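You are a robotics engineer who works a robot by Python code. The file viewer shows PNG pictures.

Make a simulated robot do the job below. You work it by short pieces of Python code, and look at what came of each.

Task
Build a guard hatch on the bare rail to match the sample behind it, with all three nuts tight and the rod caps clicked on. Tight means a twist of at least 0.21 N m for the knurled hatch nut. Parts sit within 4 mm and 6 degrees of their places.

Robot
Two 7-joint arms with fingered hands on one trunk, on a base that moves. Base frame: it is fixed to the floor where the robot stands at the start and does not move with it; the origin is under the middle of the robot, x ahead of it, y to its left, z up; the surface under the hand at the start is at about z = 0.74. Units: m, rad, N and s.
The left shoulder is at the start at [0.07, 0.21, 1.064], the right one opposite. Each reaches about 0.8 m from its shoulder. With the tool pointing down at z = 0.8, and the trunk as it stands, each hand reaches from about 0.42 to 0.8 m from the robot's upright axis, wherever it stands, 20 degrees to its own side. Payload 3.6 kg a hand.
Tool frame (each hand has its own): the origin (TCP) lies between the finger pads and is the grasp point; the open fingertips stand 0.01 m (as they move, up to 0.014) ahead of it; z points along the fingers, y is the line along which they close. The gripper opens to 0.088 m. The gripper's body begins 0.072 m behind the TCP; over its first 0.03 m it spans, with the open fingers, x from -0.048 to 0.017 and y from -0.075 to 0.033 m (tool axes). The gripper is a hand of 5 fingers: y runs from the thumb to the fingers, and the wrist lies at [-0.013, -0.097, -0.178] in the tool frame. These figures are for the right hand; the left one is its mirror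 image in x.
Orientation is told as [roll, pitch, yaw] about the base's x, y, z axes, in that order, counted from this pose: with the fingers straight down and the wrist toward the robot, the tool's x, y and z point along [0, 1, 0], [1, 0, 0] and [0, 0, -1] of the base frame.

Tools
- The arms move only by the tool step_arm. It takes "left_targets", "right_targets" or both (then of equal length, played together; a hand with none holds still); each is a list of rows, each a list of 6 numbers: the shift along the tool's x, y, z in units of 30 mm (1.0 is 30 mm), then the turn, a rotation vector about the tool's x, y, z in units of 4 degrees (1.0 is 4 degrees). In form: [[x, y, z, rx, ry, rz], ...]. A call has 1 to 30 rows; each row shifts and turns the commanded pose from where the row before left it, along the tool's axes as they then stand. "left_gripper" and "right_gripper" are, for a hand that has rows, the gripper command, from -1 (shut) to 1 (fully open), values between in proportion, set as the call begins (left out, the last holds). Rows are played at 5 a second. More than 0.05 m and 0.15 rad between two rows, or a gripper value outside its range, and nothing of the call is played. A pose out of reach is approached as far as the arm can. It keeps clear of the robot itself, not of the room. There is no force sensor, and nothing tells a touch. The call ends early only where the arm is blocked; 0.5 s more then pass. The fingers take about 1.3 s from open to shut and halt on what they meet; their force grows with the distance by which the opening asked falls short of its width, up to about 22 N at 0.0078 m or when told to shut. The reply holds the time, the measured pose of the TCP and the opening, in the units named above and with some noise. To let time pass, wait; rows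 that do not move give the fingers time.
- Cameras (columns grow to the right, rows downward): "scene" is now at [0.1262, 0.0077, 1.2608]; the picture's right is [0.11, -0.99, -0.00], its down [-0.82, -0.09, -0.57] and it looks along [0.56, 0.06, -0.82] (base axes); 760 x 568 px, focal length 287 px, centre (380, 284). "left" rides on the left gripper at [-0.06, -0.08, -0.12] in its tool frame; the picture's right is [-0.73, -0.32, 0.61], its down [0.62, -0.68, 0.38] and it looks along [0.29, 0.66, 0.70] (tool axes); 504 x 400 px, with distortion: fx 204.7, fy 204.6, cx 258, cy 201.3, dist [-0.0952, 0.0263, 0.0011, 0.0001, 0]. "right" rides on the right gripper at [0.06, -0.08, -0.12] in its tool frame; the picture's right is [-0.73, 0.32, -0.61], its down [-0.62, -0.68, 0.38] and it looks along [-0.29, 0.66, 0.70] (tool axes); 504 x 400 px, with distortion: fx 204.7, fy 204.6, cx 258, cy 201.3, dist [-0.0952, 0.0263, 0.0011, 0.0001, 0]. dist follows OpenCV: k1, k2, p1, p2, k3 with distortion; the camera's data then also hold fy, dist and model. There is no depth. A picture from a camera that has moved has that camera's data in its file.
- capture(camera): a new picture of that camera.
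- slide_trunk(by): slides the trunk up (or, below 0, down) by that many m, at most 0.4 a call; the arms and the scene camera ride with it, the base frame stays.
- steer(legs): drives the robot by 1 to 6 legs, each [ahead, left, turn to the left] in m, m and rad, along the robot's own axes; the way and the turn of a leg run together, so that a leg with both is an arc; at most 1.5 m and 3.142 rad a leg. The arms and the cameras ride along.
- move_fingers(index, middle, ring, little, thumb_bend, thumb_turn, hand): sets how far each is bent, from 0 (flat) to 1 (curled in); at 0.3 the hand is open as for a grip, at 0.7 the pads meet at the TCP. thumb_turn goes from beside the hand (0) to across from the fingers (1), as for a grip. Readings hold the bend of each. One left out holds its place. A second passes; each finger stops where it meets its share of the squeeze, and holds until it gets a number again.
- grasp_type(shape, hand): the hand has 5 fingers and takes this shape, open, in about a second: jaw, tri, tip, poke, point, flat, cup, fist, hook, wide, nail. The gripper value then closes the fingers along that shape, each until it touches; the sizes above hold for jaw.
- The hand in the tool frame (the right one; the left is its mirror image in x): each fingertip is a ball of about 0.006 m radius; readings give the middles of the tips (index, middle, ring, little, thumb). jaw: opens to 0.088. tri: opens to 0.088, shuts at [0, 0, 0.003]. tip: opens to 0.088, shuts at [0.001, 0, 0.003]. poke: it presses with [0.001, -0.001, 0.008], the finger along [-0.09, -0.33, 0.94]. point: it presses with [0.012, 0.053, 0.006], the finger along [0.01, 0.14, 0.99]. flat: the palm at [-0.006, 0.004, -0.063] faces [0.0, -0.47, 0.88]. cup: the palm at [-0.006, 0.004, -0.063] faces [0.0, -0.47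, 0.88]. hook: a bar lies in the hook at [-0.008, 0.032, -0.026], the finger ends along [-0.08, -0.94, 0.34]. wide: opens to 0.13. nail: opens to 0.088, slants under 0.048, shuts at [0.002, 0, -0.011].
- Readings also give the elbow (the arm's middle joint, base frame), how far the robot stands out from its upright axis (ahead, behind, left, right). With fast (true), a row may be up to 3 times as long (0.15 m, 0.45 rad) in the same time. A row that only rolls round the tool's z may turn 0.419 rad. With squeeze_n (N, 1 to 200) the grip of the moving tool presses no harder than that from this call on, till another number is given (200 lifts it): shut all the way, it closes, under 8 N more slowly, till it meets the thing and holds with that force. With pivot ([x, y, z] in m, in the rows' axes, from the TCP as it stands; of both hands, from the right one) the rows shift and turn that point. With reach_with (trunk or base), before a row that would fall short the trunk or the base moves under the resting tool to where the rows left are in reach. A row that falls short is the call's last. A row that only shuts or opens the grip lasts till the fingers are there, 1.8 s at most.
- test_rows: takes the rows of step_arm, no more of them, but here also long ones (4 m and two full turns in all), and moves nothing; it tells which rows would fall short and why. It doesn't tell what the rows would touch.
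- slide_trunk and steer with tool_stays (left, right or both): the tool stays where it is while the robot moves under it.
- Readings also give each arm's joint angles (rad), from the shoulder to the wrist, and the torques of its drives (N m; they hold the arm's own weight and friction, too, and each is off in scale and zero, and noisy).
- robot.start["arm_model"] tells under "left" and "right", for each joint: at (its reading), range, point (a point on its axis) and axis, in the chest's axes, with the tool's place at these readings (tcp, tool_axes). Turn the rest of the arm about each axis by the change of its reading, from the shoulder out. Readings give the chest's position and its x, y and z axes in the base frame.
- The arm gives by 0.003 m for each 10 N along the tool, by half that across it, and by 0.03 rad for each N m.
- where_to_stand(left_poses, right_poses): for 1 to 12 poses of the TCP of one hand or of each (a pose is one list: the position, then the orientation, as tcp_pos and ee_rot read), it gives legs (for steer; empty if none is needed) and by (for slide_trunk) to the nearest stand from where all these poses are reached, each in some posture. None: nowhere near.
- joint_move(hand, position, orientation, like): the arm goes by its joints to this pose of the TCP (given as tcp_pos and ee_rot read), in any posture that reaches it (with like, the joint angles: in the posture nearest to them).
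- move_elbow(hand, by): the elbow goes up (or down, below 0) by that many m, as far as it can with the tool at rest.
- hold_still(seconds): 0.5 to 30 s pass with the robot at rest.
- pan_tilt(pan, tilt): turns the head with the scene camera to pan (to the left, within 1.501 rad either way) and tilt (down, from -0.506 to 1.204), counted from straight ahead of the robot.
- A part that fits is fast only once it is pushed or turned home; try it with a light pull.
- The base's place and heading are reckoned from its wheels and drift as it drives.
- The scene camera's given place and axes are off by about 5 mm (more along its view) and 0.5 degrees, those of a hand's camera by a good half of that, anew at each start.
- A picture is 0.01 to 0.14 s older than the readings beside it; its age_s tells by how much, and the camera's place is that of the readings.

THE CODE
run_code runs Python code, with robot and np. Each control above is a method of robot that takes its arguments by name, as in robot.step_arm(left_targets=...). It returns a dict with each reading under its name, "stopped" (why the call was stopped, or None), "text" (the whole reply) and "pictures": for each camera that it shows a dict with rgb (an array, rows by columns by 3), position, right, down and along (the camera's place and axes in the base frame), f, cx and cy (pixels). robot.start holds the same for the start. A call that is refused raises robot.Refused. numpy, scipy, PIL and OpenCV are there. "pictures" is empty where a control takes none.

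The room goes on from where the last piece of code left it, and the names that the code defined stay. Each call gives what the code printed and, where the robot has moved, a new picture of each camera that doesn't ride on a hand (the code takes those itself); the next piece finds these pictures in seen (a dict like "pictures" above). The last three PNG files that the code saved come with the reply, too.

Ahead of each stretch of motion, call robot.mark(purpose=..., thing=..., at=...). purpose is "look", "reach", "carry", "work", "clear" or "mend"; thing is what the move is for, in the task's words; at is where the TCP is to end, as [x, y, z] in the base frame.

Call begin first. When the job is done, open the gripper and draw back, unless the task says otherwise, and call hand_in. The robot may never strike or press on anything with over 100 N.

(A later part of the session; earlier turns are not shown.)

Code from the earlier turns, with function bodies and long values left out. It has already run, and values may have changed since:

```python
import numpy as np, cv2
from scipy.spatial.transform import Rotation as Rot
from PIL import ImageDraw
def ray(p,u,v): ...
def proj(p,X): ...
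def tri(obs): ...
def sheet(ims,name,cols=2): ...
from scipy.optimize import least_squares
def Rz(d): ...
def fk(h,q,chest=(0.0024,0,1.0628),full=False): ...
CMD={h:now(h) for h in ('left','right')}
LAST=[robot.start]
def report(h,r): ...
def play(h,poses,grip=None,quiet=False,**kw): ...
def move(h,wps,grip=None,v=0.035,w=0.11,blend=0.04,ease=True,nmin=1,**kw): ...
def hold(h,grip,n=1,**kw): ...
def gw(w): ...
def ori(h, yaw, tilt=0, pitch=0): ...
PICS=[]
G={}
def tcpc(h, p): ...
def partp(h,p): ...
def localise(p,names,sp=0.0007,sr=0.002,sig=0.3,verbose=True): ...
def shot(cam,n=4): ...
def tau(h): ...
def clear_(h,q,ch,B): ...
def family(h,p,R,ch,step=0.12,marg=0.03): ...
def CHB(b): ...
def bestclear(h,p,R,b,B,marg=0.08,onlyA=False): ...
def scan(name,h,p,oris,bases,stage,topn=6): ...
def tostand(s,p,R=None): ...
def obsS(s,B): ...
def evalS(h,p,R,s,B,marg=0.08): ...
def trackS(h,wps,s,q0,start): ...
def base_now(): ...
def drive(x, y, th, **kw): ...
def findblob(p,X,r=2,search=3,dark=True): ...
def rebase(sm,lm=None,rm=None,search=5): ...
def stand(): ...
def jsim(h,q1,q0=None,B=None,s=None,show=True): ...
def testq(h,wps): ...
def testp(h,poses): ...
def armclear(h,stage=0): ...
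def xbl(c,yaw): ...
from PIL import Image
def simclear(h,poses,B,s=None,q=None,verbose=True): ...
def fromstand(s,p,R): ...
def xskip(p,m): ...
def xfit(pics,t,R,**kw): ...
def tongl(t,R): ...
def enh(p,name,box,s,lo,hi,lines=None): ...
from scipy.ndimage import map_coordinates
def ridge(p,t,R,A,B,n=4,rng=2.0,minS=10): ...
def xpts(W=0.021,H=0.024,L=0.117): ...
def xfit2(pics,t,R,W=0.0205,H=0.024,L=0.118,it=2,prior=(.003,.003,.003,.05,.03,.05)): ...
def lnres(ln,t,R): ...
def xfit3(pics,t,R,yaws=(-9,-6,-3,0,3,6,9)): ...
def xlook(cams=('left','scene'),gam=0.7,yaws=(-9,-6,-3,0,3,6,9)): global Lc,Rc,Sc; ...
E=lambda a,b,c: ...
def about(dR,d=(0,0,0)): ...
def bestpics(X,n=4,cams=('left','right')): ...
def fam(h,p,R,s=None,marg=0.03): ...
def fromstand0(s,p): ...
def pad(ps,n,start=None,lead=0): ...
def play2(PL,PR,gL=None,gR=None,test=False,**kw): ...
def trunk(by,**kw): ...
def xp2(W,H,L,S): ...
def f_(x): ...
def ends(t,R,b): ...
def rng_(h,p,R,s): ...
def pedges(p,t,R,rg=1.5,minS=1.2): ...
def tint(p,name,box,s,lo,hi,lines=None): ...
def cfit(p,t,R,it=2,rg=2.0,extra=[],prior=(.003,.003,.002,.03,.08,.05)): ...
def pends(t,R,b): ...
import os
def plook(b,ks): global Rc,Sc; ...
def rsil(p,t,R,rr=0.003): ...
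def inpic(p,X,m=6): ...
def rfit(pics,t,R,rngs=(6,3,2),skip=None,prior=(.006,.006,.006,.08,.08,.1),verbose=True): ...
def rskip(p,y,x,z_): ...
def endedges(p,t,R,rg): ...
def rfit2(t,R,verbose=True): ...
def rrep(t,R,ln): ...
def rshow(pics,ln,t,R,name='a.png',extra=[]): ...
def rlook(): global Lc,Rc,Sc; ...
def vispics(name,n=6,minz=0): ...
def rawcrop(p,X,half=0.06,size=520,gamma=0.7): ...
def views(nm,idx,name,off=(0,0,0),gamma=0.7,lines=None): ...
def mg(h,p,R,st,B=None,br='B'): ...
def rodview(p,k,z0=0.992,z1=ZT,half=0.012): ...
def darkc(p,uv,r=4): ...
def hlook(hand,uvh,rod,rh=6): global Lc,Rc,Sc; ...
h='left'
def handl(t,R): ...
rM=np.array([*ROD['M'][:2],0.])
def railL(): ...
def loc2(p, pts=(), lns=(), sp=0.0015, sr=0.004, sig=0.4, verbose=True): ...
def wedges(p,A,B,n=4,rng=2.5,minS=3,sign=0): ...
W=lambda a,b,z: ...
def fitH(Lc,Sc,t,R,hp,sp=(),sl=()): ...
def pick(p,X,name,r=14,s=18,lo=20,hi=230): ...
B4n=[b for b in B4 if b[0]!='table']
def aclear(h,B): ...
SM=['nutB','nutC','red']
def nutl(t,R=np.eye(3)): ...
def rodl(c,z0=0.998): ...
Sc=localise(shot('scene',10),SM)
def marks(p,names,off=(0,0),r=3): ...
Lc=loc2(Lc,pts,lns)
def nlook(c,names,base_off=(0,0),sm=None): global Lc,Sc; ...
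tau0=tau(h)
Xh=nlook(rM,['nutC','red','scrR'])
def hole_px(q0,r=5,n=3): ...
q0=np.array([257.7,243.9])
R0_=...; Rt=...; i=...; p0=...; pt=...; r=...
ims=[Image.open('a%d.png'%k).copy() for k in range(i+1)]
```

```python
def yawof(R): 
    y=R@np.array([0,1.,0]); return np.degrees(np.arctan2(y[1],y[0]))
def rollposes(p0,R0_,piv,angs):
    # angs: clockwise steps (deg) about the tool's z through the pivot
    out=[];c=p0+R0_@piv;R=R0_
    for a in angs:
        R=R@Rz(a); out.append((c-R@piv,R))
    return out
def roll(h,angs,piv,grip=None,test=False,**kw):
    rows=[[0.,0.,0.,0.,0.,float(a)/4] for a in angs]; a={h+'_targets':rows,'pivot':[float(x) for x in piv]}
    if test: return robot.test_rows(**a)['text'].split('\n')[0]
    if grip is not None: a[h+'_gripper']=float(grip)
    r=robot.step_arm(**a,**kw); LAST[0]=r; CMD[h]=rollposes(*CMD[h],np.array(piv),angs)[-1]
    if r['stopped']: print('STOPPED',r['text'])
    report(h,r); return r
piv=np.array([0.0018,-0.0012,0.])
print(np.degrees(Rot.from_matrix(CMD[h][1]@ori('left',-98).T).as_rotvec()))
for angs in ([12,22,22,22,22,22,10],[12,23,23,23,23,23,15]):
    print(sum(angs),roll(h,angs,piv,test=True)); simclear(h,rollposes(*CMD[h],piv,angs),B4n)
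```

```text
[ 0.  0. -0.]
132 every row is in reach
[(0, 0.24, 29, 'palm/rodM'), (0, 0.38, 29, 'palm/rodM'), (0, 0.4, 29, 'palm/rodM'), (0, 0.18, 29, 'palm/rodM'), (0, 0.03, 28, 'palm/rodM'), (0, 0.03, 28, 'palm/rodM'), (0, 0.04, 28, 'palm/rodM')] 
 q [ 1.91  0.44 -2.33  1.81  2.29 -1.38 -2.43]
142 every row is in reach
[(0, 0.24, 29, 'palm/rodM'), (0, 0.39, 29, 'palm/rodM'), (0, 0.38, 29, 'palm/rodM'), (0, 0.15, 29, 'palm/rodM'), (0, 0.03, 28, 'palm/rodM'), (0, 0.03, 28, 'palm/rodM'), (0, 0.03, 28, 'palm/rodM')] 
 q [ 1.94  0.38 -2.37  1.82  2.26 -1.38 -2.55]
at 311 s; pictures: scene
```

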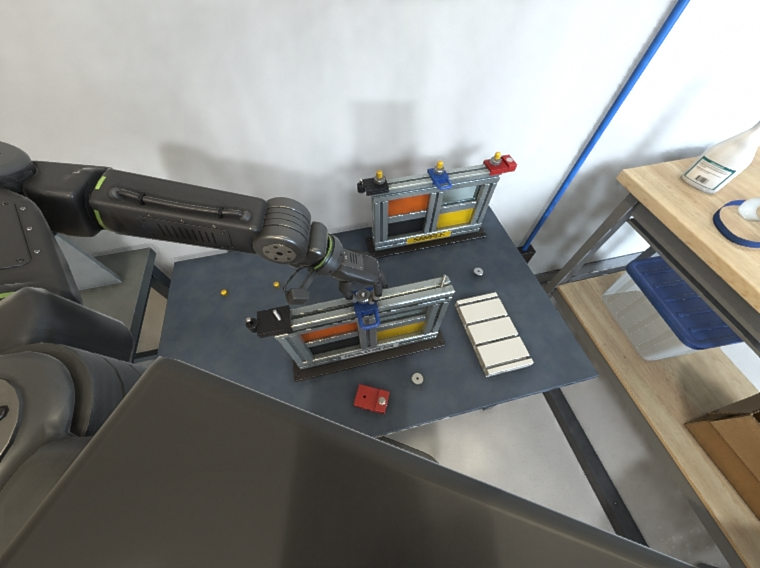

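```python
def roll(h,angs,piv,grip=None,test=False,dz=(),**kw):
    dz=list(dz)+[0]*(len(angs)-len(dz))
    rows=[[0.,0.,float(z)/0.03,0.,0.,float(a)/4] for a,z in zip(angs,dz)]; a={h+'_targets':rows,'pivot':[float(x) for x in piv]}
    if test: return robot.test_rows(**a)['text'].split('\n')[0]
    if grip is not None: a[h+'_gripper']=float(grip)
    r=robot.step_arm(**a,**kw); LAST[0]=r; p,R=rollposes(*CMD[h],np.array(piv),angs)[-1]; CMD[h]=(p+R[:,2]*sum(dz),R)
    if r['stopped']: print('STOPPED',r['text'])
    report(h,r); return r
robot.mark(purpose='work',thing='nut',at=[float(rM[0]),float(rM[1]),1.011])
r=roll(h,[4,8]+[10]*11+[6],piv,dz=[0.001,0.0008]); print(r['left_fingertips'],yawof(CMD[h][1]))
Lc=shot('left',8); Sc=localise(shot('scene',10),SM,verbose=False)
enh(Lc,'l.png',(215,185,325,290),8,10,200)
q=proj(Sc,rM+[0,0,1.01])[0]; enh(Sc,'s.png',(q[0]-30,q[1]-30,q[0]+30,q[1]+30),12,15,200,lines=nutl(rM+[0,0,1.013])+rodl(rM))
```

```text
left t=314.1 stop: None p [0.4339 0.0175 1.0106] err mm [-5.5  4.9  1.2] rot err deg [-0.06  0.36  0.15] w 0.0189 bend [0.64, 0.61, 1.0, 1.0, 0.59, 1.0]
    q [1.883, 0.504, -2.279, 1.85, 2.265, -1.379, -2.342] tau [11.02, -2.1, 5.68, 0.25, 1.58, 0.61, -0.22] elbow [0.5244, 0.1893, 1.3505] chest z 1.2818
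[[-0.0071, 0.012, 0.0038], [0.0063, 0.0165, 0.0032], [0.0206, -0.0048, -0.0541], [0.0316, -0.0044, -0.0591], [-0.001, -0.0178, 0.0023]] 134.0
at 314 s; pictures: scene, l.png, s.png
```

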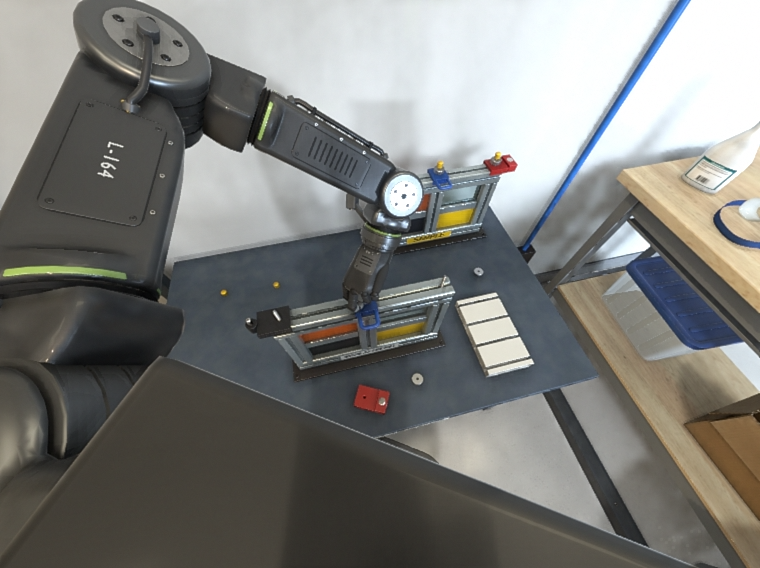

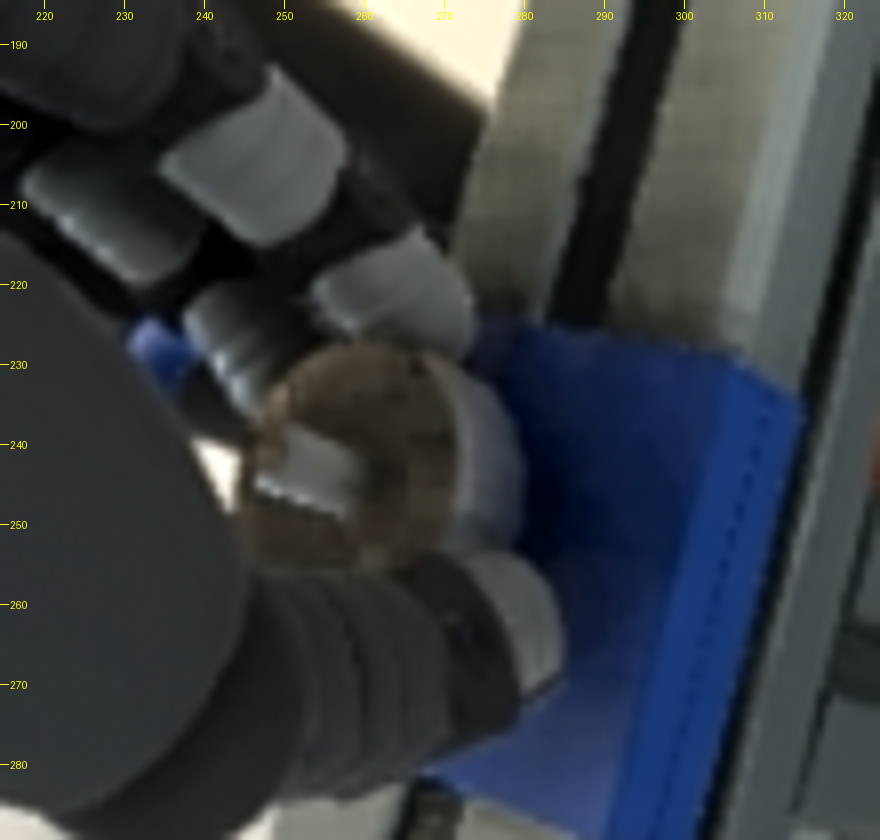

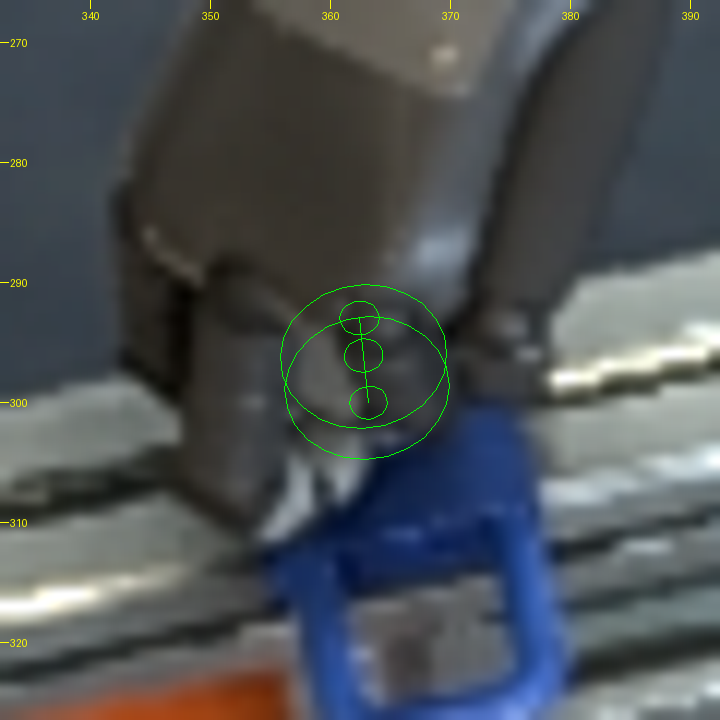

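```python
def readn(h,n=12):
    T=[];Q=[]
    for i in range(n):
        r=robot.capture(camera=h)
        if h+'_joint torques' not in r: return None
        T.append(r[h+'_joint torques']);Q.append(r[h+'_joint angles'])
    return np.mean(T,0),np.std(T,0),np.mean(Q,0),r['time_s']
print(readn(h))
```

```text
None
at 314 s; pictures: none, as the robot has not moved
```

```python
def wrench(h,dt,q,s=None,sig=(0.35,0.35,0.25,0.25,0.06,0.06,0.04)):
    # force and moment that the hand puts on the thing, about the TCP, in the tool frame
    p,R,pts,axs=fk(h,np.array(q),full=True); J=np.array([np.r_[np.cross(a,p-o),a] for o,a in zip(pts,axs)])
    Jt=np.c_[J[:,:3]@R,J[:,3:]@R]; sig=np.array(sig); pr=np.array([20,20,20,0.08,0.08,1.0])
    A=np.r_[Jt/sig[:,None],np.diag(1/pr)]; x=np.linalg.lstsq(A,np.r_[dt/sig,np.zeros(6)],rcond=None)[0]; sd=np.sqrt(np.diag(np.linalg.inv(A.T@A)))
    print('F',np.round(x[:3],1),'M',np.round(x[3:],3),'sd Mz %.3f'%sd[5],'res',np.round(dt-Jt@x,2)); return x
tl=tau(h); ql=LAST[0]['left_joint angles']
r=hold(h,gw(0.042),2); print(r['left_fingertips'])
x=wrench(h,tl-tau(h),ql)
Lc=shot('left',8)
enh(Lc,'l.png',(215,185,325,290),8,10,200)
```

```text
left t=315.8 stop: None p [0.4319 0.0171 1.0108] err mm [-7.5  4.6  1.4] rot err deg [-0.08  0.28  0.01] w 0.0422 bend [0.51, 0.51, 0.96, 0.96, 0.5, 1.0]
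    q [1.881, 0.501, -2.281, 1.852, 2.265, -1.375, -2.344] tau [12.76, -0.07, 4.78, -1.41, 0.36, -0.38, 0.08] elbow [0.5273, 0.1895, 1.3533] chest z 1.2822
[[-0.0076, 0.0269, 0.004], [0.0076, 0.0268, 0.003], [0.0206, -0.0059, -0.047], [0.0304, -0.0067, -0.0521], [-0.0004, -0.0279, 0.0016]]
F [7.9 2.8 3. ] M [-0.017  0.015  0.067] sd Mz 0.054 res [ 0.27 -0.26 -0.28 -0.14  0.02  0.   -0.01]
at 316 s; pictures: scene, l.png
```

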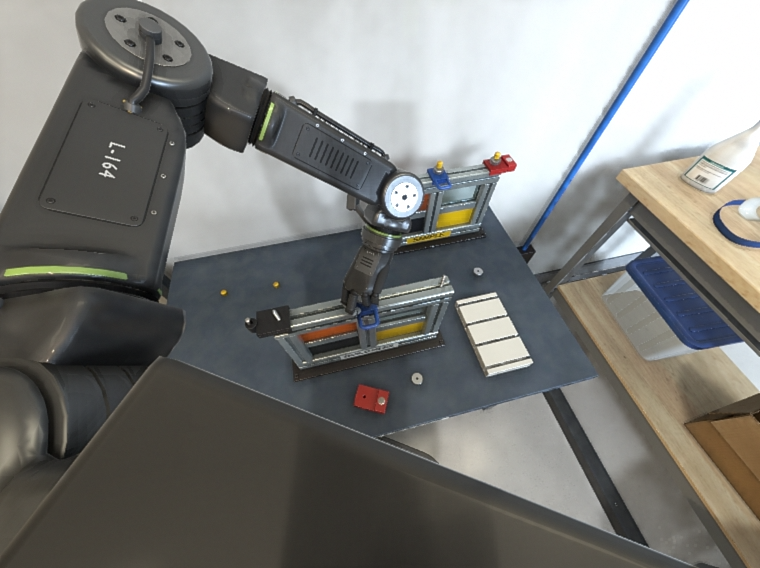

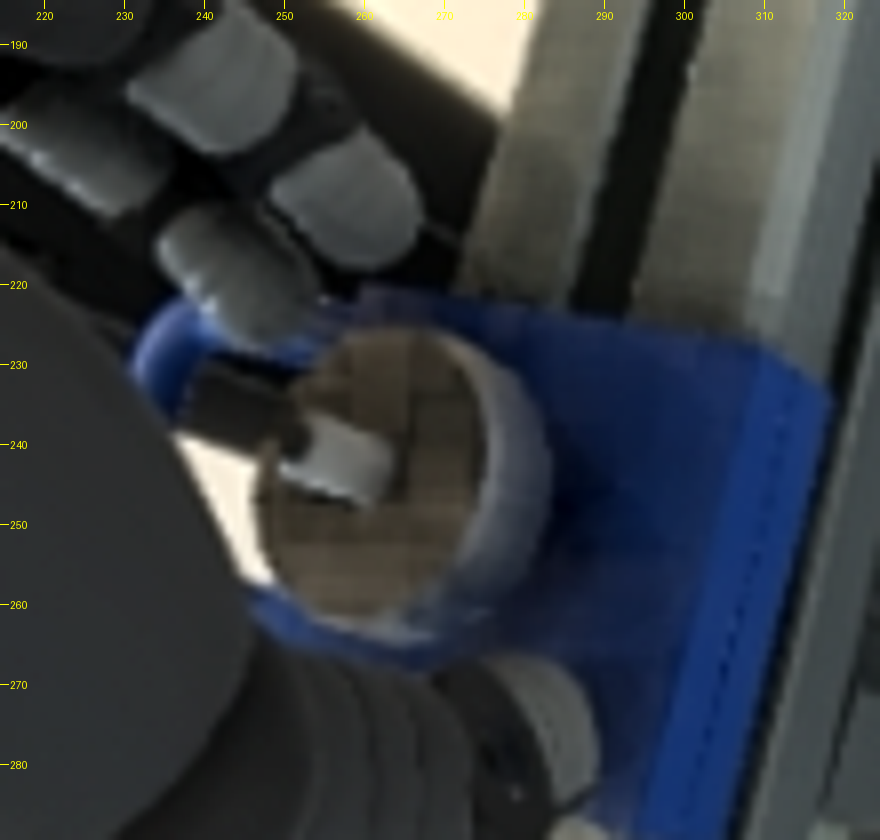

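```python
back=[-8]+[-15]*8+[-8]
print(sum(back),roll(h,back,piv,test=True))
r=roll(h,back,piv,gw(0.044)); print(yawof(CMD[h][1]))
Lc=shot('left',8); Sc=localise(shot('scene',10),SM,verbose=False)
enh(Lc,'l.png',(215,185,325,290),8,10,200)
q=proj(Sc,rM+[0,0,1.01])[0]; enh(Sc,'s.png',(q[0]-25,q[1]-25,q[0]+25,q[1]+25),14,15,200,lines=nutl(rM+[0,0,1.013])+rodl(rM))
```

```text
-136 every row is in reach
left t=318.4 stop: None p [0.4304 0.0133 1.0102] err mm [-6.8  4.1  0.8] rot err deg [-0.14 -0.08 -0.01] w 0.0434 bend [0.5, 0.5, 0.95, 0.96, 0.5, 1.0]
    q [1.73, 1.192, -2.136, 2.428, 0.976, -0.658, 0.497] tau [7.49, -0.31, 4.96, 0.64, -0.1, 0.31, 0.11] elbow [0.5014, 0.3891, 1.288] chest z 1.2808
-89.99999999999999
at 318 s; pictures: scene, l.png, s.png
```

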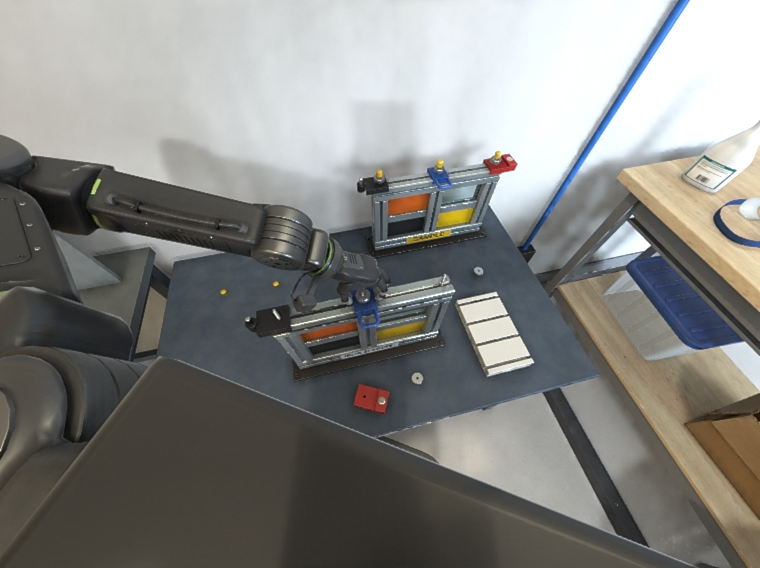

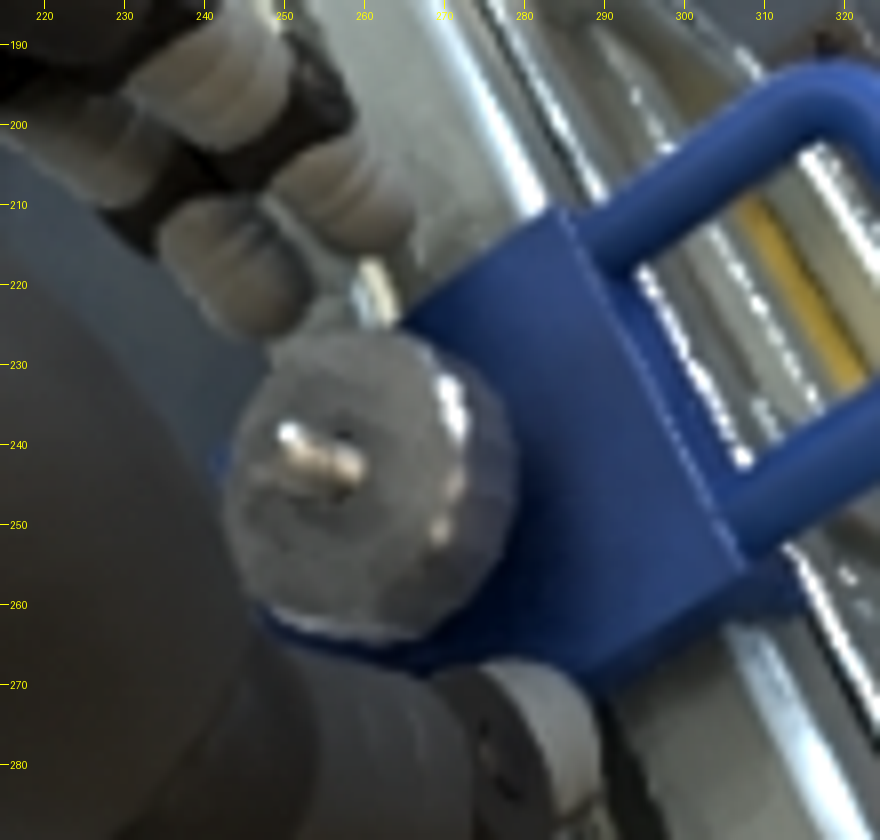

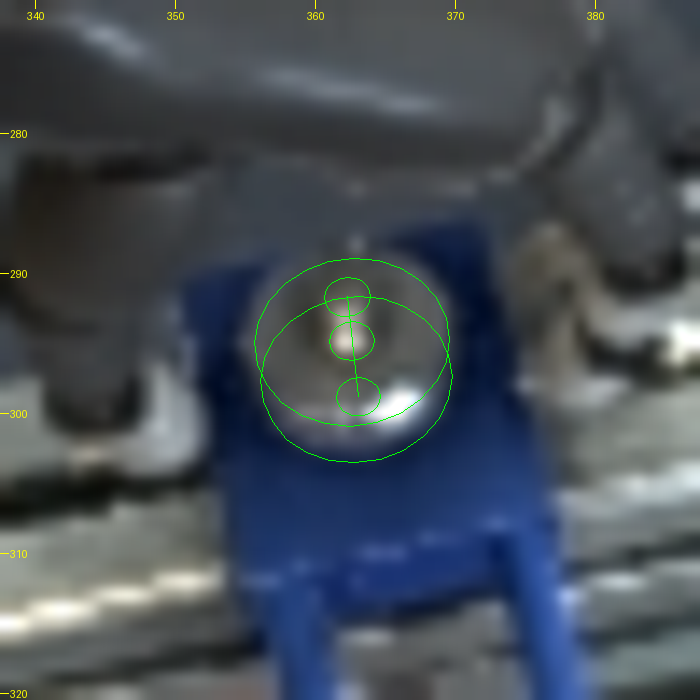

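```python
p0,R0_=CMD[h]; tfree=tau(h)
r=play(h,[(p0+R0_@[0.0022,0,0],R0_)]*4,-1,squeeze_n=200); print(r['left_fingertips']); x=wrench(h,tau(h)-tfree,r['left_joint angles'])
La=shot('left',6)
piv=np.array([0.0011,-0.0018,0])
r=roll(h,[5,9]+[10.5]*11+[6.5],piv); print(r['left_fingertips'],yawof(CMD[h][1]))
tfreeE=np.array([12.76,-0.07,4.78,-1.41,0.36,-0.38,0.08])
x=wrench(h,tau(h)-tfreeE,r['left_joint angles'])
Lc=shot('left',8)
enh(La,'a.png',(225,195,305,280),7,10,200); enh(Lc,'b.png',(225,195,305,280),7,10,200); sheet([Image.open('a.png').copy(),Image.open('b.png').copy()],'t.png'); os.remove('a.png'); os.remove('b.png')
```

```text
left t=319.8 stop: None p [0.4337 0.0135 1.0096] err mm [-5.7  4.3  0.2] rot err deg [-0.02 -0.15 -0.12] w 0.0218 bend [0.63, 0.62, 0.97, 0.98, 0.58, 1.0]
    q [1.733, 1.192, -2.136, 2.419, 0.988, -0.653, 0.483] tau [7.85, -0.41, 5.06, 0.05, -0.17, 0.53, 0.1] elbow [0.5014, 0.3891, 1.288] chest z 1.2808
[[-0.0064, 0.013, 0.0029], [0.0074, 0.0152, 0.0037], [0.0212, -0.0051, -0.0488], [0.03, -0.0072, -0.0525], [-0.0013, -0.0179, 0.0016]]
F [0.6 2.  1.1] M [-0.007 -0.049  0.024] sd Mz 0.069 res [ 0.26  0.16 -0.13 -0.25  0.05  0.02 -0.02]
left t=323.2 stop: None p [0.4325 0.017  1.0099] err mm [-7.5  4.   0.5] rot err deg [-0.23  0.32 -0.04] w 0.0172 bend [0.64, 0.63, 1.0, 1.0, 0.58, 1.0]
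    q [1.874, 0.51, -2.271, 1.854, 2.255, -1.381, -2.339] tau [12.74, -0.94, 4.78, -0.36, 0.89, -0.8, 0.04] elbow [0.5257, 0.1924, 1.3488] chest z 1.2828
[[-0.0078, 0.012, 0.0028], [0.0076, 0.0148, 0.0026], [0.0206, -0.0041, -0.0545], [0.031, -0.0042, -0.0587], [-0.0026, -0.0183, 0.0017]] 134.00000000000003
F [ 0.9  2.8 -2. ] M [-0.003 -0.039  0.108] sd Mz 0.054 res [ 0.18 -0.56 -0.14 -0.04  0.   -0.    0.01]
at 323 s; pictures: scene, t.png
```

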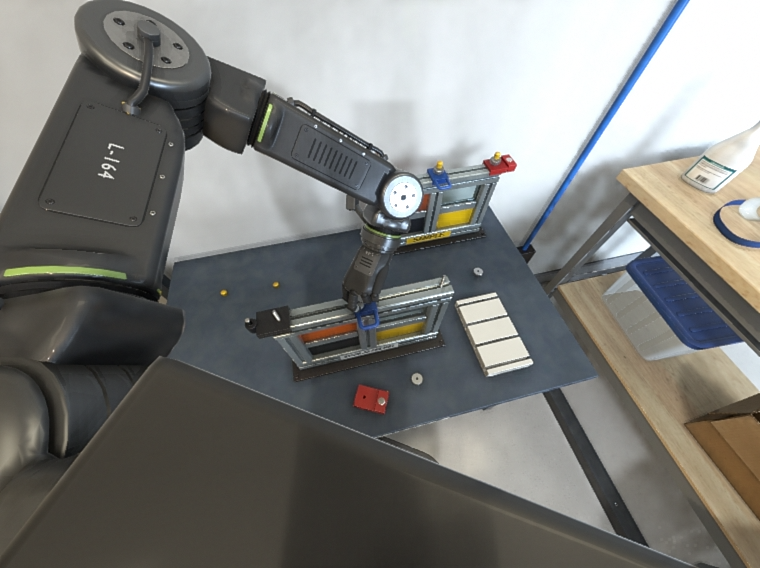

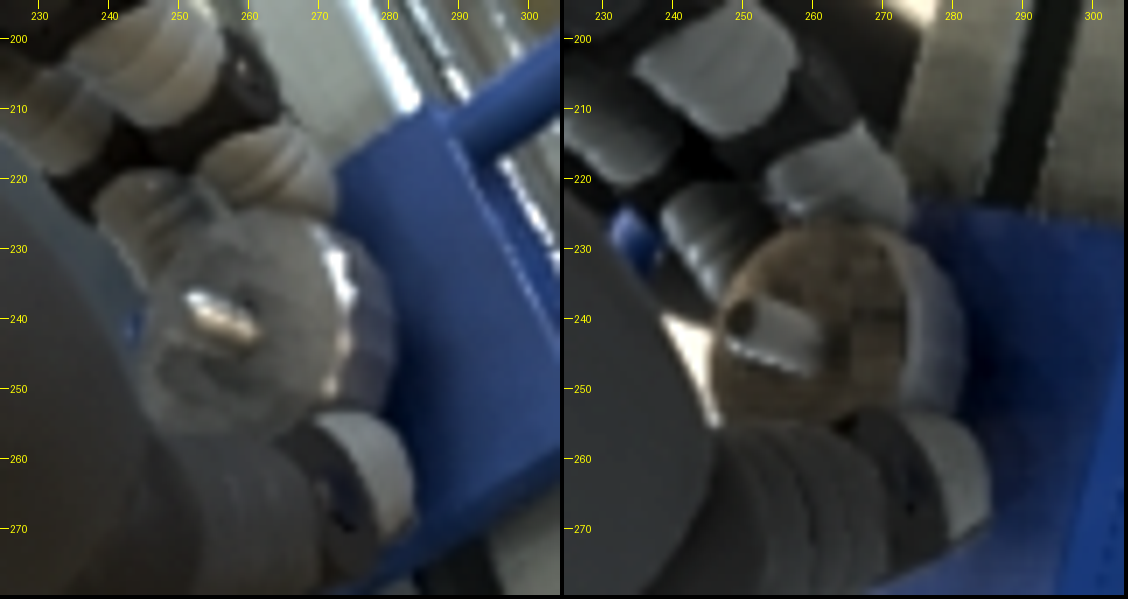

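```python
LOGN=[]
def crop(p,box=(225,195,305,280),s=7,lo=10,hi=200):
    enh(p,'a.png',box,s,lo,hi); im=Image.open('a.png').copy(); os.remove('a.png'); return im
def cycle(h,piv,back,fwd,wopen=0.044,shift_=None):
    tl=tau(h); ql=LAST[0][h+'_joint angles']
    r=hold(h,gw(wopen),2,quiet=True); print('end of stroke:',end=' '); x=wrench(h,tl-tau(h),ql); tE=tau(h); pE=shot(h,8)
    r=roll(h,back,piv); pS=shot(h,8); tS=tau(h)
    r=hold(h,-1,1,quiet=True); print('closed: w',r[h+'_width'],end=' '); wrench(h,tau(h)-tS,r[h+'_joint angles'])
    r=roll(h,fwd,piv); print(r[h+'_fingertips']); print('loaded:',end=' '); x=wrench(h,tau(h)-tE,r[h+'_joint angles']); pC=shot(h,8)
    LOGN.append((pE,pS,pC,tE,tS,tau(h))); return pE,pS,pC
fwd=[5,9]+[10.5]*11+[6.5]
ps=cycle(h,piv,back,fwd)
sheet([crop(p) for p in ps],'t.png',3)
```

```text
end of stroke: F [ 1.1  3.  -2.1] M [ 0.015 -0.058  0.13 ] sd Mz 0.054 res [ 0.18 -0.54 -0.05  0.11 -0.01  0.    0.01]
left t=327.7 stop: None p [0.4339 0.0122 1.0114] err mm [-5.5  3.   2. ] rot err deg [-0.18 -0.18 -0.11] w 0.0443 bend [0.5, 0.5, 0.95, 0.96, 0.5, 1.0]
    q [1.686, 1.194, -2.103, 2.414, 0.972, -0.658, 0.482] tau [8.33, 0.17, 5.01, 0.54, 0.01, 0.33, 0.03] elbow [0.5016, 0.3892, 1.2865] chest z 1.2847
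closed: w 0.0191 F [0.2 3.  2.7] M [ 0.035  0.053 -0.15 ] sd Mz 0.068 res [-0.05 -0.56  0.13  0.22 -0.04 -0.04  0.02]
left t=333.2 stop: None p [0.434  0.0164 1.0101] err mm [-6.   3.3  0.7] rot err deg [-0.19  0.48 -0.1 ] w 0.017 bend [0.63, 0.63, 1.0, 1.0, 0.59, 1.0]
    q [1.892, 0.499, -2.288, 1.852, 2.276, -1.375, -2.353] tau [11.97, -1.11, 4.69, -0.54, 1.06, -1.01, 0.06] elbow [0.5274, 0.1884, 1.3479] chest z 1.2802
[[-0.0057, 0.0133, 0.0037], [0.008, 0.0141, 0.0024], [0.0216, -0.0036, -0.0549], [0.0309, -0.004, -0.0589], [-0.0012, -0.0177, 0.0019]]
loaded: F [ 0.9  3.9 -2.2] M [-0.041 -0.052  0.11 ] sd Mz 0.054 res [-0.35 -0.75  0.06 -0.37  0.01 -0.03  0.01]
at 333 s; pictures: scene, t.png
```

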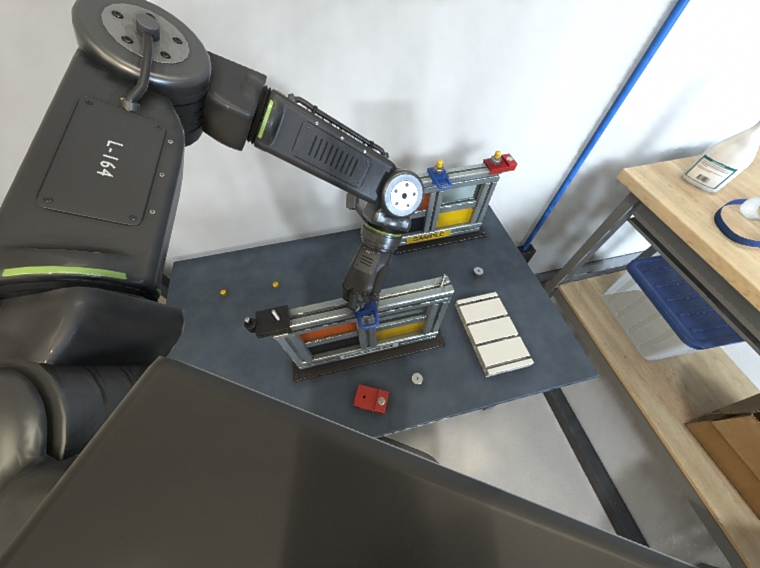

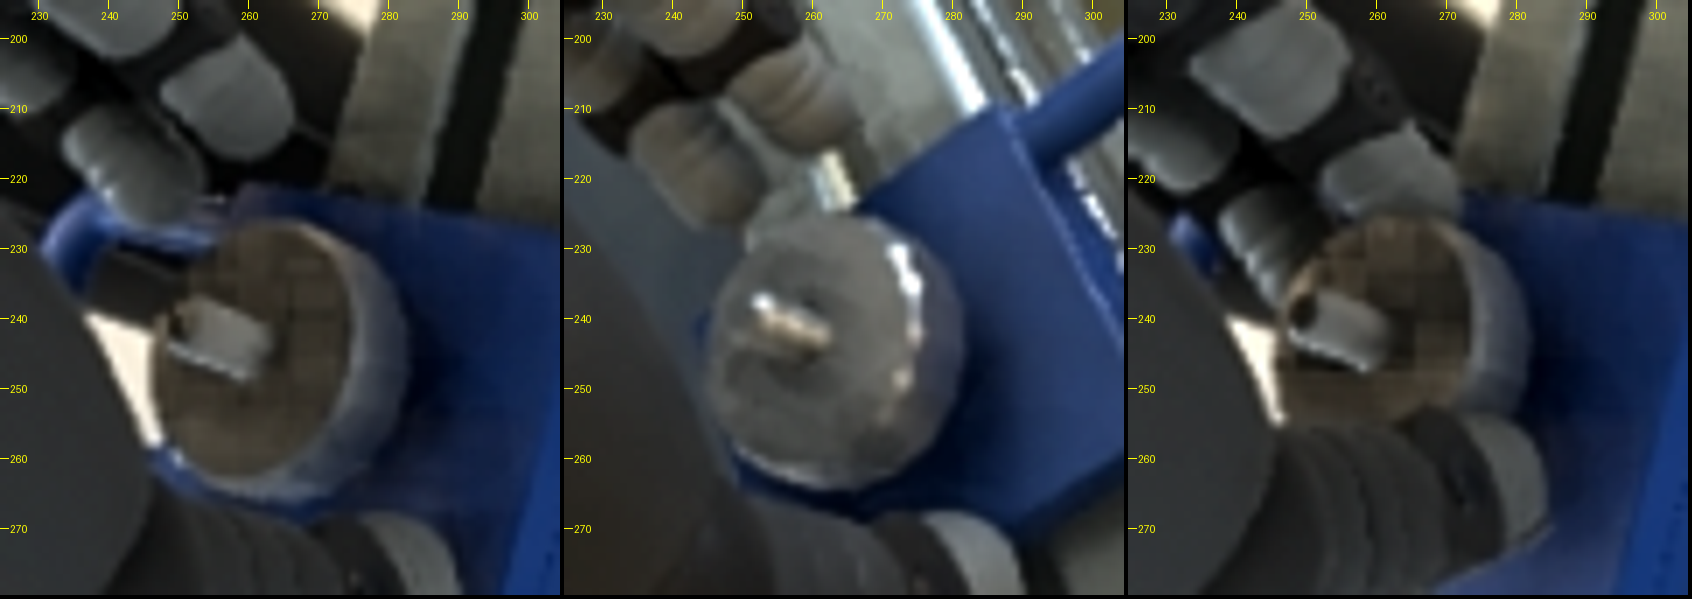

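```python
for i,p in list(enumerate(PICS))[-22:]:
    if p['cam']=='left':
        pt,Rt=tcpc('left',p); print(i,np.round(pt,4),round(yawof(Rt),1))
```

```text
243 [ 0.6623 -0.0004  0.7556] -69.7
244 [ 0.6633 -0.0011  0.7519] -69.7
245 [0.436  0.0128 1.0464] -98.3
247 [0.4326 0.013  1.0387] -98.3
249 [0.4307 0.0136 1.0314] -98.3
251 [0.4323 0.0149 1.0268] -98.2
252 [0.4323 0.0139 1.0224] -98.2
253 [0.4302 0.0145 1.0166] -98.2
254 [0.4309 0.0141 1.0121] -98.2
255 [0.4339 0.0175 1.0106] 134.2
257 [0.4319 0.0171 1.0108] 134.0
258 [0.4304 0.0133 1.0102] -90.0
260 [0.4337 0.0135 1.0096] -90.1
261 [0.4325 0.017  1.0099] 134.0
262 [0.4315 0.0172 1.0102] 134.0
263 [0.4339 0.0122 1.0114] -90.1
264 [0.434  0.0164 1.0101] 133.9
at 333 s; pictures: none, as the robot has not moved
```

```python
def pshift(pa,pb,c,hw,g0=(0,0),rng=4):
    A=pa['rgb'].astype(np.float32); B=pb['rgb'].astype(np.float32)
    U,V=np.meshgrid(np.arange(-hw[0],hw[0]+.1,0.5)+c[0],np.arange(-hw[1],hw[1]+.1,0.5)+c[1])
    get=lambda I,d:np.stack([map_coordinates(I[...,k],[V+d[1],U+d[0]],order=1) for k in range(3)],-1)
    a=get(A,(0,0)); a=(a-a.mean())/a.std()
    def f(d):
        b=get(B,d); b=(b-b.mean())/b.std(); return (a-b).ravel()
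    best=min(((np.sum(f((g0[0]+i,g0[1]+j))**2),i,j) for i in np.arange(-rng,rng+.1,.5) for j in np.arange(-rng,rng+.1,.5)))
    s=least_squares(f,[g0[0]+best[1]+.01,g0[1]+best[2]+.01],diff_step=None,x_scale=0.3); return np.round(s.x,2),round(float(np.sqrt(np.mean(s.fun**2))),2)
ref=PICS[262]
for i in (255,257,261,264):
    print(i,'rod',pshift(ref,PICS[i],(252,242),(4,4)),'rim',pshift(ref,PICS[i],(277,240),(7,10)),'plate',pshift(ref,PICS[i],(312,233),(8,8)),'hole',pshift(ref,PICS[i],(261.5,245),(3,4.5)))
sheet([crop(PICS[i],(238,220,290,270),9,10,150) for i in (255,257,261,262,264)],'t.png',3)
```

```text
255 rod (array([-2.79,  0.25]), 0.69) rim (array([-2.89,  0.32]), 0.35) plate (array([-2.79,  0.85]), 0.12) hole (array([-3.28,  0.12]), 0.35)
257 rod (array([ 0.95, -1.07]), 0.44) rim (array([ 0.61, -0.8 ]), 0.3) plate (array([ 0.62, -0.8 ]), 0.11) hole (array([ 0.54, -1.14]), 0.21)
261 rod (array([0.61, 0.05]), 0.62) rim (array([-0.92, -0.67]), 0.22) plate (array([-0.88, -0.37]), 0.1) hole (array([-1.31, -0.92]), 0.25)
264 rod (array([-0.2 , -1.29]), 0.65) rim (array([-0.88, -1.29]), 0.33) plate (array([-1.11, -1.16]), 0.11) hole (array([-1.18, -1.26]), 0.37)
at 333 s; pictures: t.png
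```

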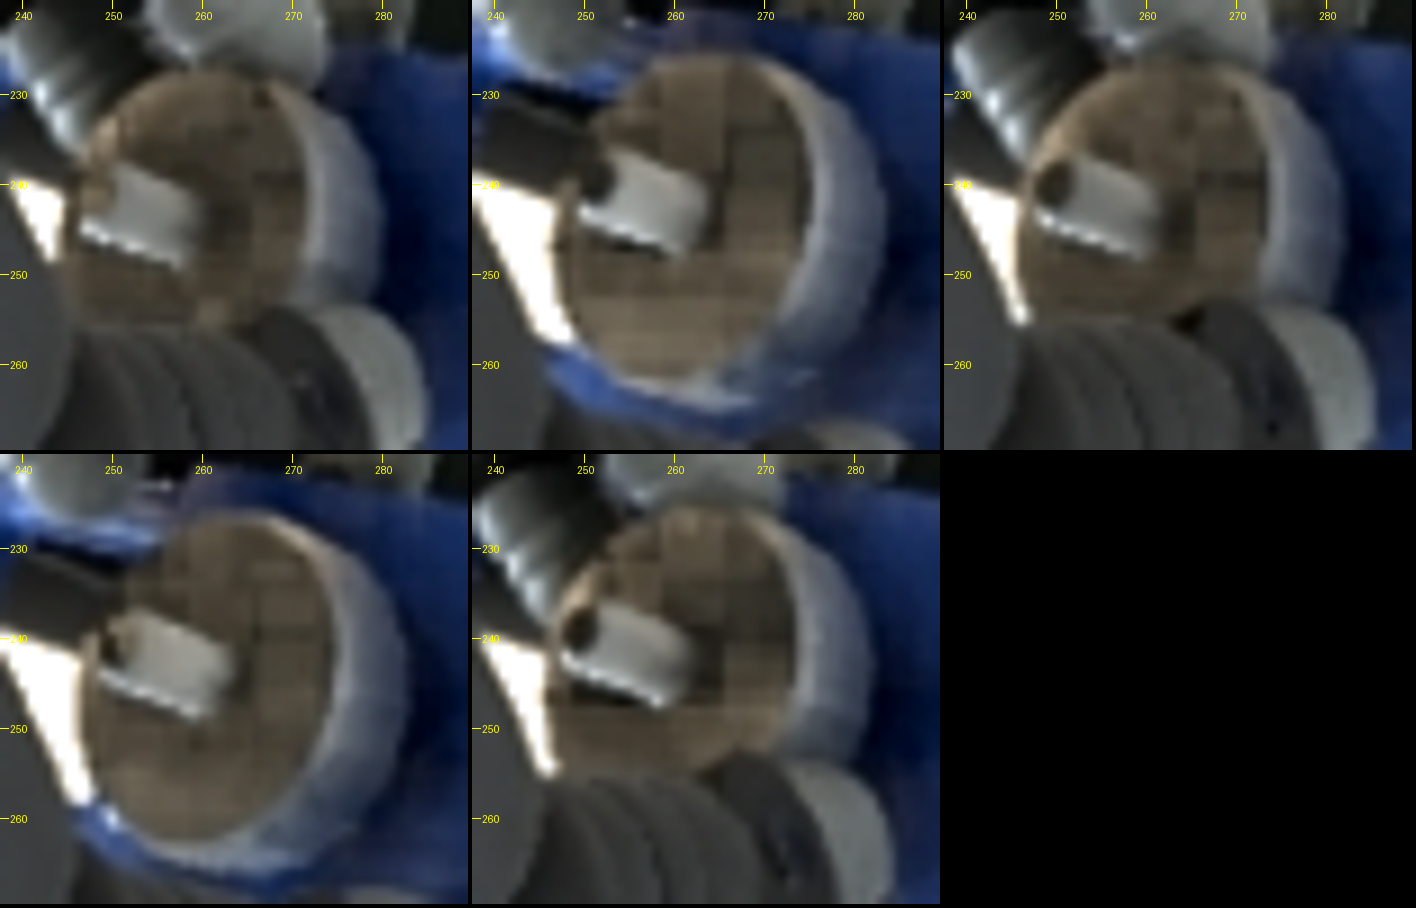

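```python
def nutfit(p,c0):
    # centre of the nut (top) from the blue outline of its lower rim; returns radius over angle (tool frame angle)
    pt,Rt=tcpc('left',p); rgb=p['rgb'].astype(np.float32); bl=(rgb[...,2]-rgb[...,0])/(rgb.sum(2)/3+12)
    angs=np.arange(100,262,2.0); c=np.array(c0,float)
    for it in range(3):
        rad=[]
        for a in angs:
            rr=np.arange(0.009,0.018,0.0001); d=np.array([np.cos(np.radians(a)),np.sin(np.radians(a)),0])
            X=pt+(c+[0,0,0.010]+rr[:,None]*d)@Rt.T; uv=proj(p,X); v=map_coordinates(bl,[uv[:,1],uv[:,0]],order=1)
            g=np.convolve(np.gradient(v),np.ones(9)/9,'same'); k=g[5:-5].argmax()+5; rad.append(rr[k] if g[k]>0.01 else np.nan)
        rad=np.array(rad)
        return angs,rad
def unwrap(p,c,z0=-0.001,z1=0.012,R_=0.0135):
    pt,Rt=tcpc('left',p); A=np.radians(np.arange(120,290,0.25)); Zs=np.arange(z0,z1,0.00012)
    X=np.stack([c[0]+R_*np.cos(A)[None]+0*Zs[:,None],c[1]+R_*np.sin(A)[None]+0*Zs[:,None],c[2]+Zs[:,None]+0*A[None]],-1).reshape(-1,3)
    uv=proj(p,pt+X@Rt.T); im=np.stack([map_coordinates(p['rgb'][...,k].astype(np.float32),[uv[:,1],uv[:,0]],order=3) for k in range(3)],-1).reshape(len(Zs),len(A),3)
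    lo,hi=np.percentile(im[30:70,150:500].mean(2),[1,99]); return Image.fromarray(np.clip((im-lo+5)/(hi-lo+10)*255,0,255).astype(np.uint8))
def tool_at(p,uv,z):
    pt,Rt=tcpc('left',p); o,d=ray(p,*uv); o=Rt.T@(o-pt); d=Rt.T@d; return o+d*(z-o[2])/d[2]
cs={254:(257,244),255:(256.3,244.6),257:(260,243.4),258:(256.6,244),260:(258.7,242.5),261:(258.2,243.6),262:(259.3,244.3),263:(259.5,242.5),264:(258.3,243)}
ims=[]
for i,uv in cs.items():
    im=unwrap(PICS[i],tool_at(PICS[i],uv,-0.003)); d=ImageDraw.Draw(im); d.text((2,2),str(i),fill=(255,255,0)); ims.append(im)
sheet(ims,'t.png',1)
```

```text
at 333 s; pictures: t.png
```

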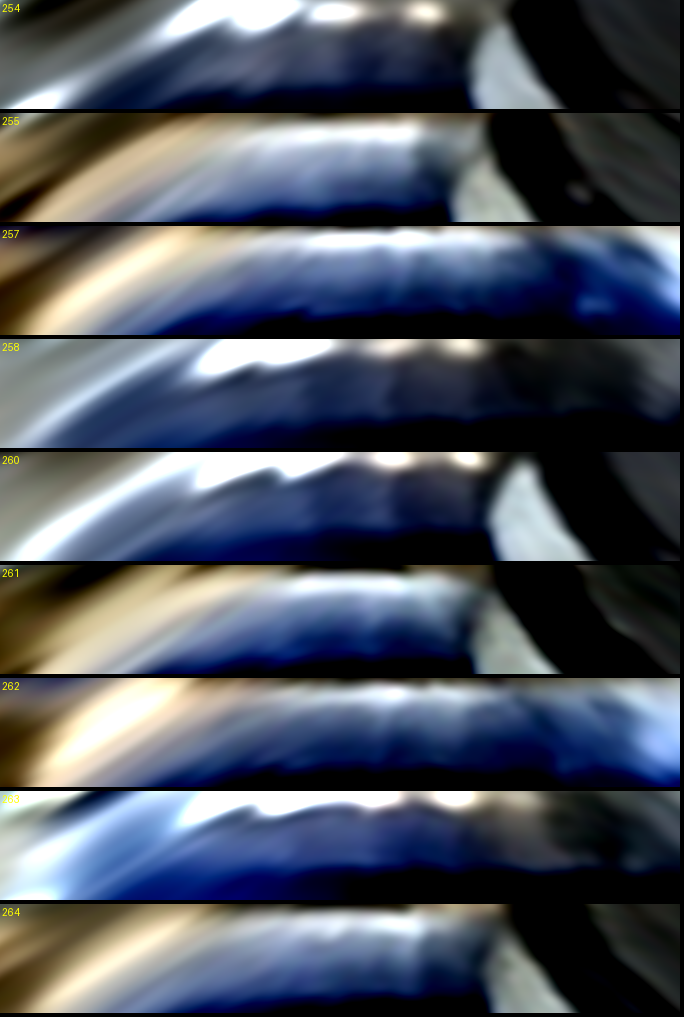

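```python
tl=tau(h); ql=LAST[0][h+'_joint angles']
r=hold(h,gw(0.044),2,quiet=True); x=wrench(h,tl-tau(h),ql); tE=tau(h); pE=shot(h,8)
r=roll(h,back,piv); pS=shot(h,8); tS=tau(h)
r=hold(h,-1,1,quiet=True); print('closed: w',r[h+'_width'],r[h+'_fingertips']); wrench(h,tau(h)-tS,r[h+'_joint angles']); pa=shot(h,12); ta=tau(h)
r=roll(h,[4,6],piv); print(r[h+'_fingertips']); wrench(h,tau(h)-tS,r[h+'_joint angles']); wrench(h,tau(h)-ta,r[h+'_joint angles']); pb=shot(h,12)
sheet([crop(p,(238,220,290,270),11,10,160) for p in (pS,pa,pb)],'t.png',3)
```

```text
F [ 0.9  3.7 -2.4] M [-0.041 -0.054  0.1  ] sd Mz 0.054 res [-0.42 -0.72  0.11 -0.37  0.   -0.03  0.01]
left t=337.4 stop: None p [0.4338 0.0134 1.0111] err mm [-5.6  4.2  1.7] rot err deg [-0.12  0.38 -0.12] w 0.0436 bend [0.5, 0.5, 0.95, 0.96, 0.5, 1.0]
    q [1.651, 1.206, -2.056, 2.412, 1.002, -0.67, 0.454] tau [7.4, 0.4, 5.03, 0.46, -0.12, 0.41, 0.12] elbow [0.499, 0.3921, 1.2821] chest z 1.2832
closed: w 0.0195 [[-0.0073, 0.0142, 0.0027], [0.0072, 0.0158, 0.0042], [0.0203, -0.0059, -0.0506], [0.0296, -0.0073, -0.0566], [-0.0017, -0.0179, 0.0029]]
F [ 1.2 -0.2 -1.6] M [ 0.024  0.016 -0.023] sd Mz 0.069 res [ 0.33 -0.38 -0.09  0.05 -0.01 -0.02  0.01]
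left t=340.4 stop: None p [0.4321 0.0131 1.01  ] err mm [-6.9  3.7  0.6] rot err deg [-0.25  0.05 -0.05] w 0.0194 bend [0.62, 0.61, 1.0, 1.0, 0.59, 1.0]
    q [1.7, 1.196, -2.096, 2.36, 1.237, -0.607, 0.112] tau [8.91, -0.86, 5.85, 0.43, -0.02, 0.59, 0.02] elbow [0.5011, 0.3868, 1.2879] chest z 1.2832
[[-0.0073, 0.0142, 0.0027], [0.0072, 0.0158, 0.0042], [0.02, -0.0039, -0.0536], [0.0319, -0.0049, -0.0595], [-0.0016, -0.0185, 0.0017]]
F [ 0.1 -0.1 -3.1] M [ 0.08  -0.062  0.183] sd Mz 0.071 res [ 0.69 -1.13  0.01 -0.43  0.09 -0.04 -0.01]
F [-1.1  0.6 -1.4] M [ 0.047 -0.082  0.205] sd Mz 0.071 res [ 0.37 -0.69  0.07 -0.53  0.11 -0.02 -0.02]
at 340 s; pictures: scene, t.png
```

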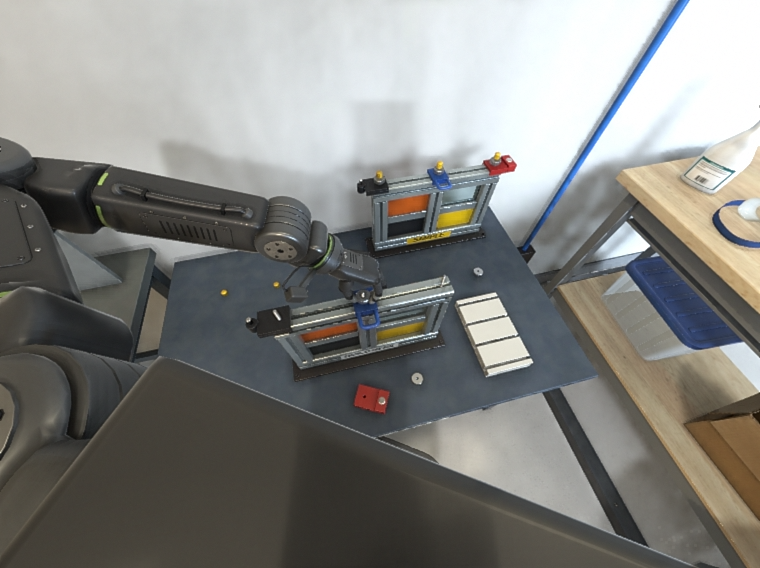

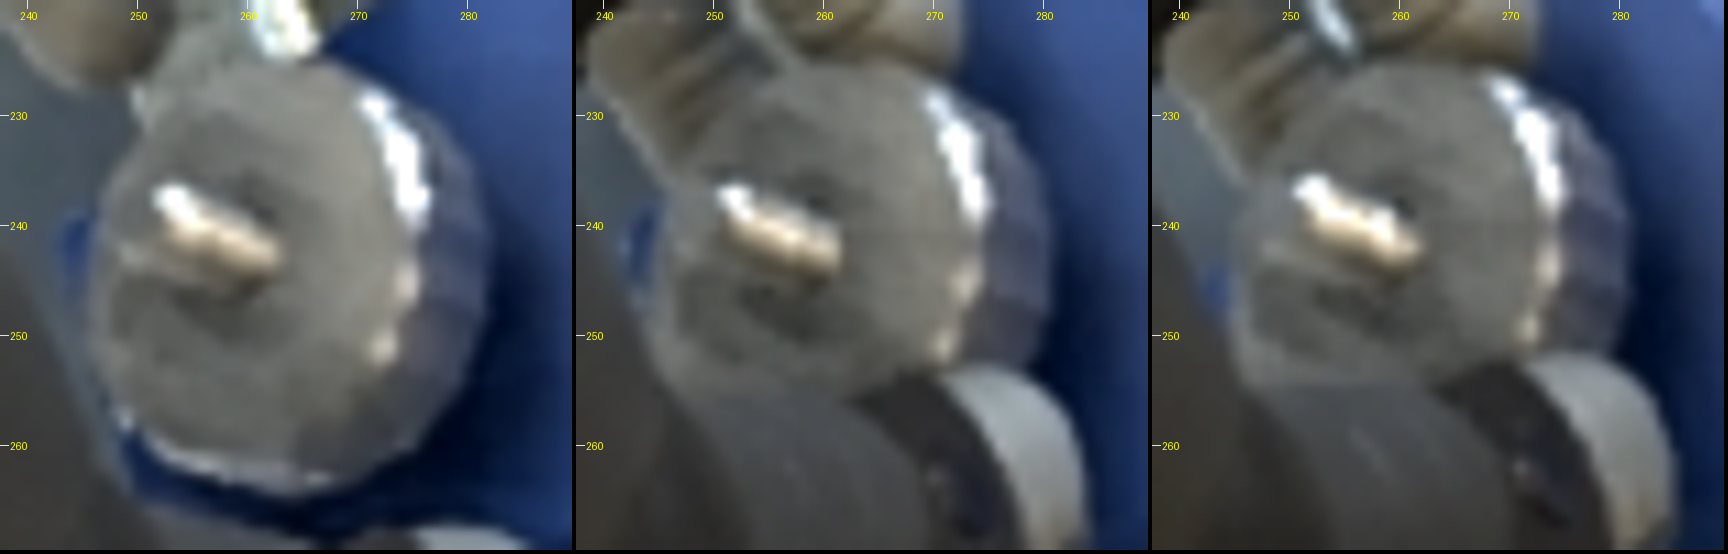

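```python
r=roll(h,[4,6],piv); print(r[h+'_fingertips']); wrench(h,tau(h)-tS,r[h+'_joint angles']); pc_=shot(h,12)
sheet([crop(p,(238,220,290,270),11,10,160) for p in (pa,pb,pc_)],'t.png',3)
```

```text
left t=341.4 stop: None p [0.4332 0.0134 1.0094] err mm [-5.6  3.7 -0. ] rot err deg [-0.06  0.02 -0.03] w 0.0192 bend [0.63, 0.61, 1.0, 1.0, 0.59, 1.0]
    q [1.721, 1.173, -2.107, 2.302, 1.501, -0.604, -0.25] tau [8.98, -1.03, 5.61, -0.12, 0.19, 0.55, 0.03] elbow [0.5014, 0.3826, 1.2905] chest z 1.2832
[[-0.0073, 0.0142, 0.0027], [0.0072, 0.0158, 0.0042], [0.02, -0.0039, -0.0536], [0.0319, -0.0049, -0.0595], [-0.0008, -0.0179, 0.0014]]
F [ 0.1 -0.  -3. ] M [ 0.045 -0.156  0.204] sd Mz 0.070 res [ 0.83 -1.28 -0.19 -0.99  0.18 -0.03 -0.04]
at 341 s; pictures: scene, t.png
```

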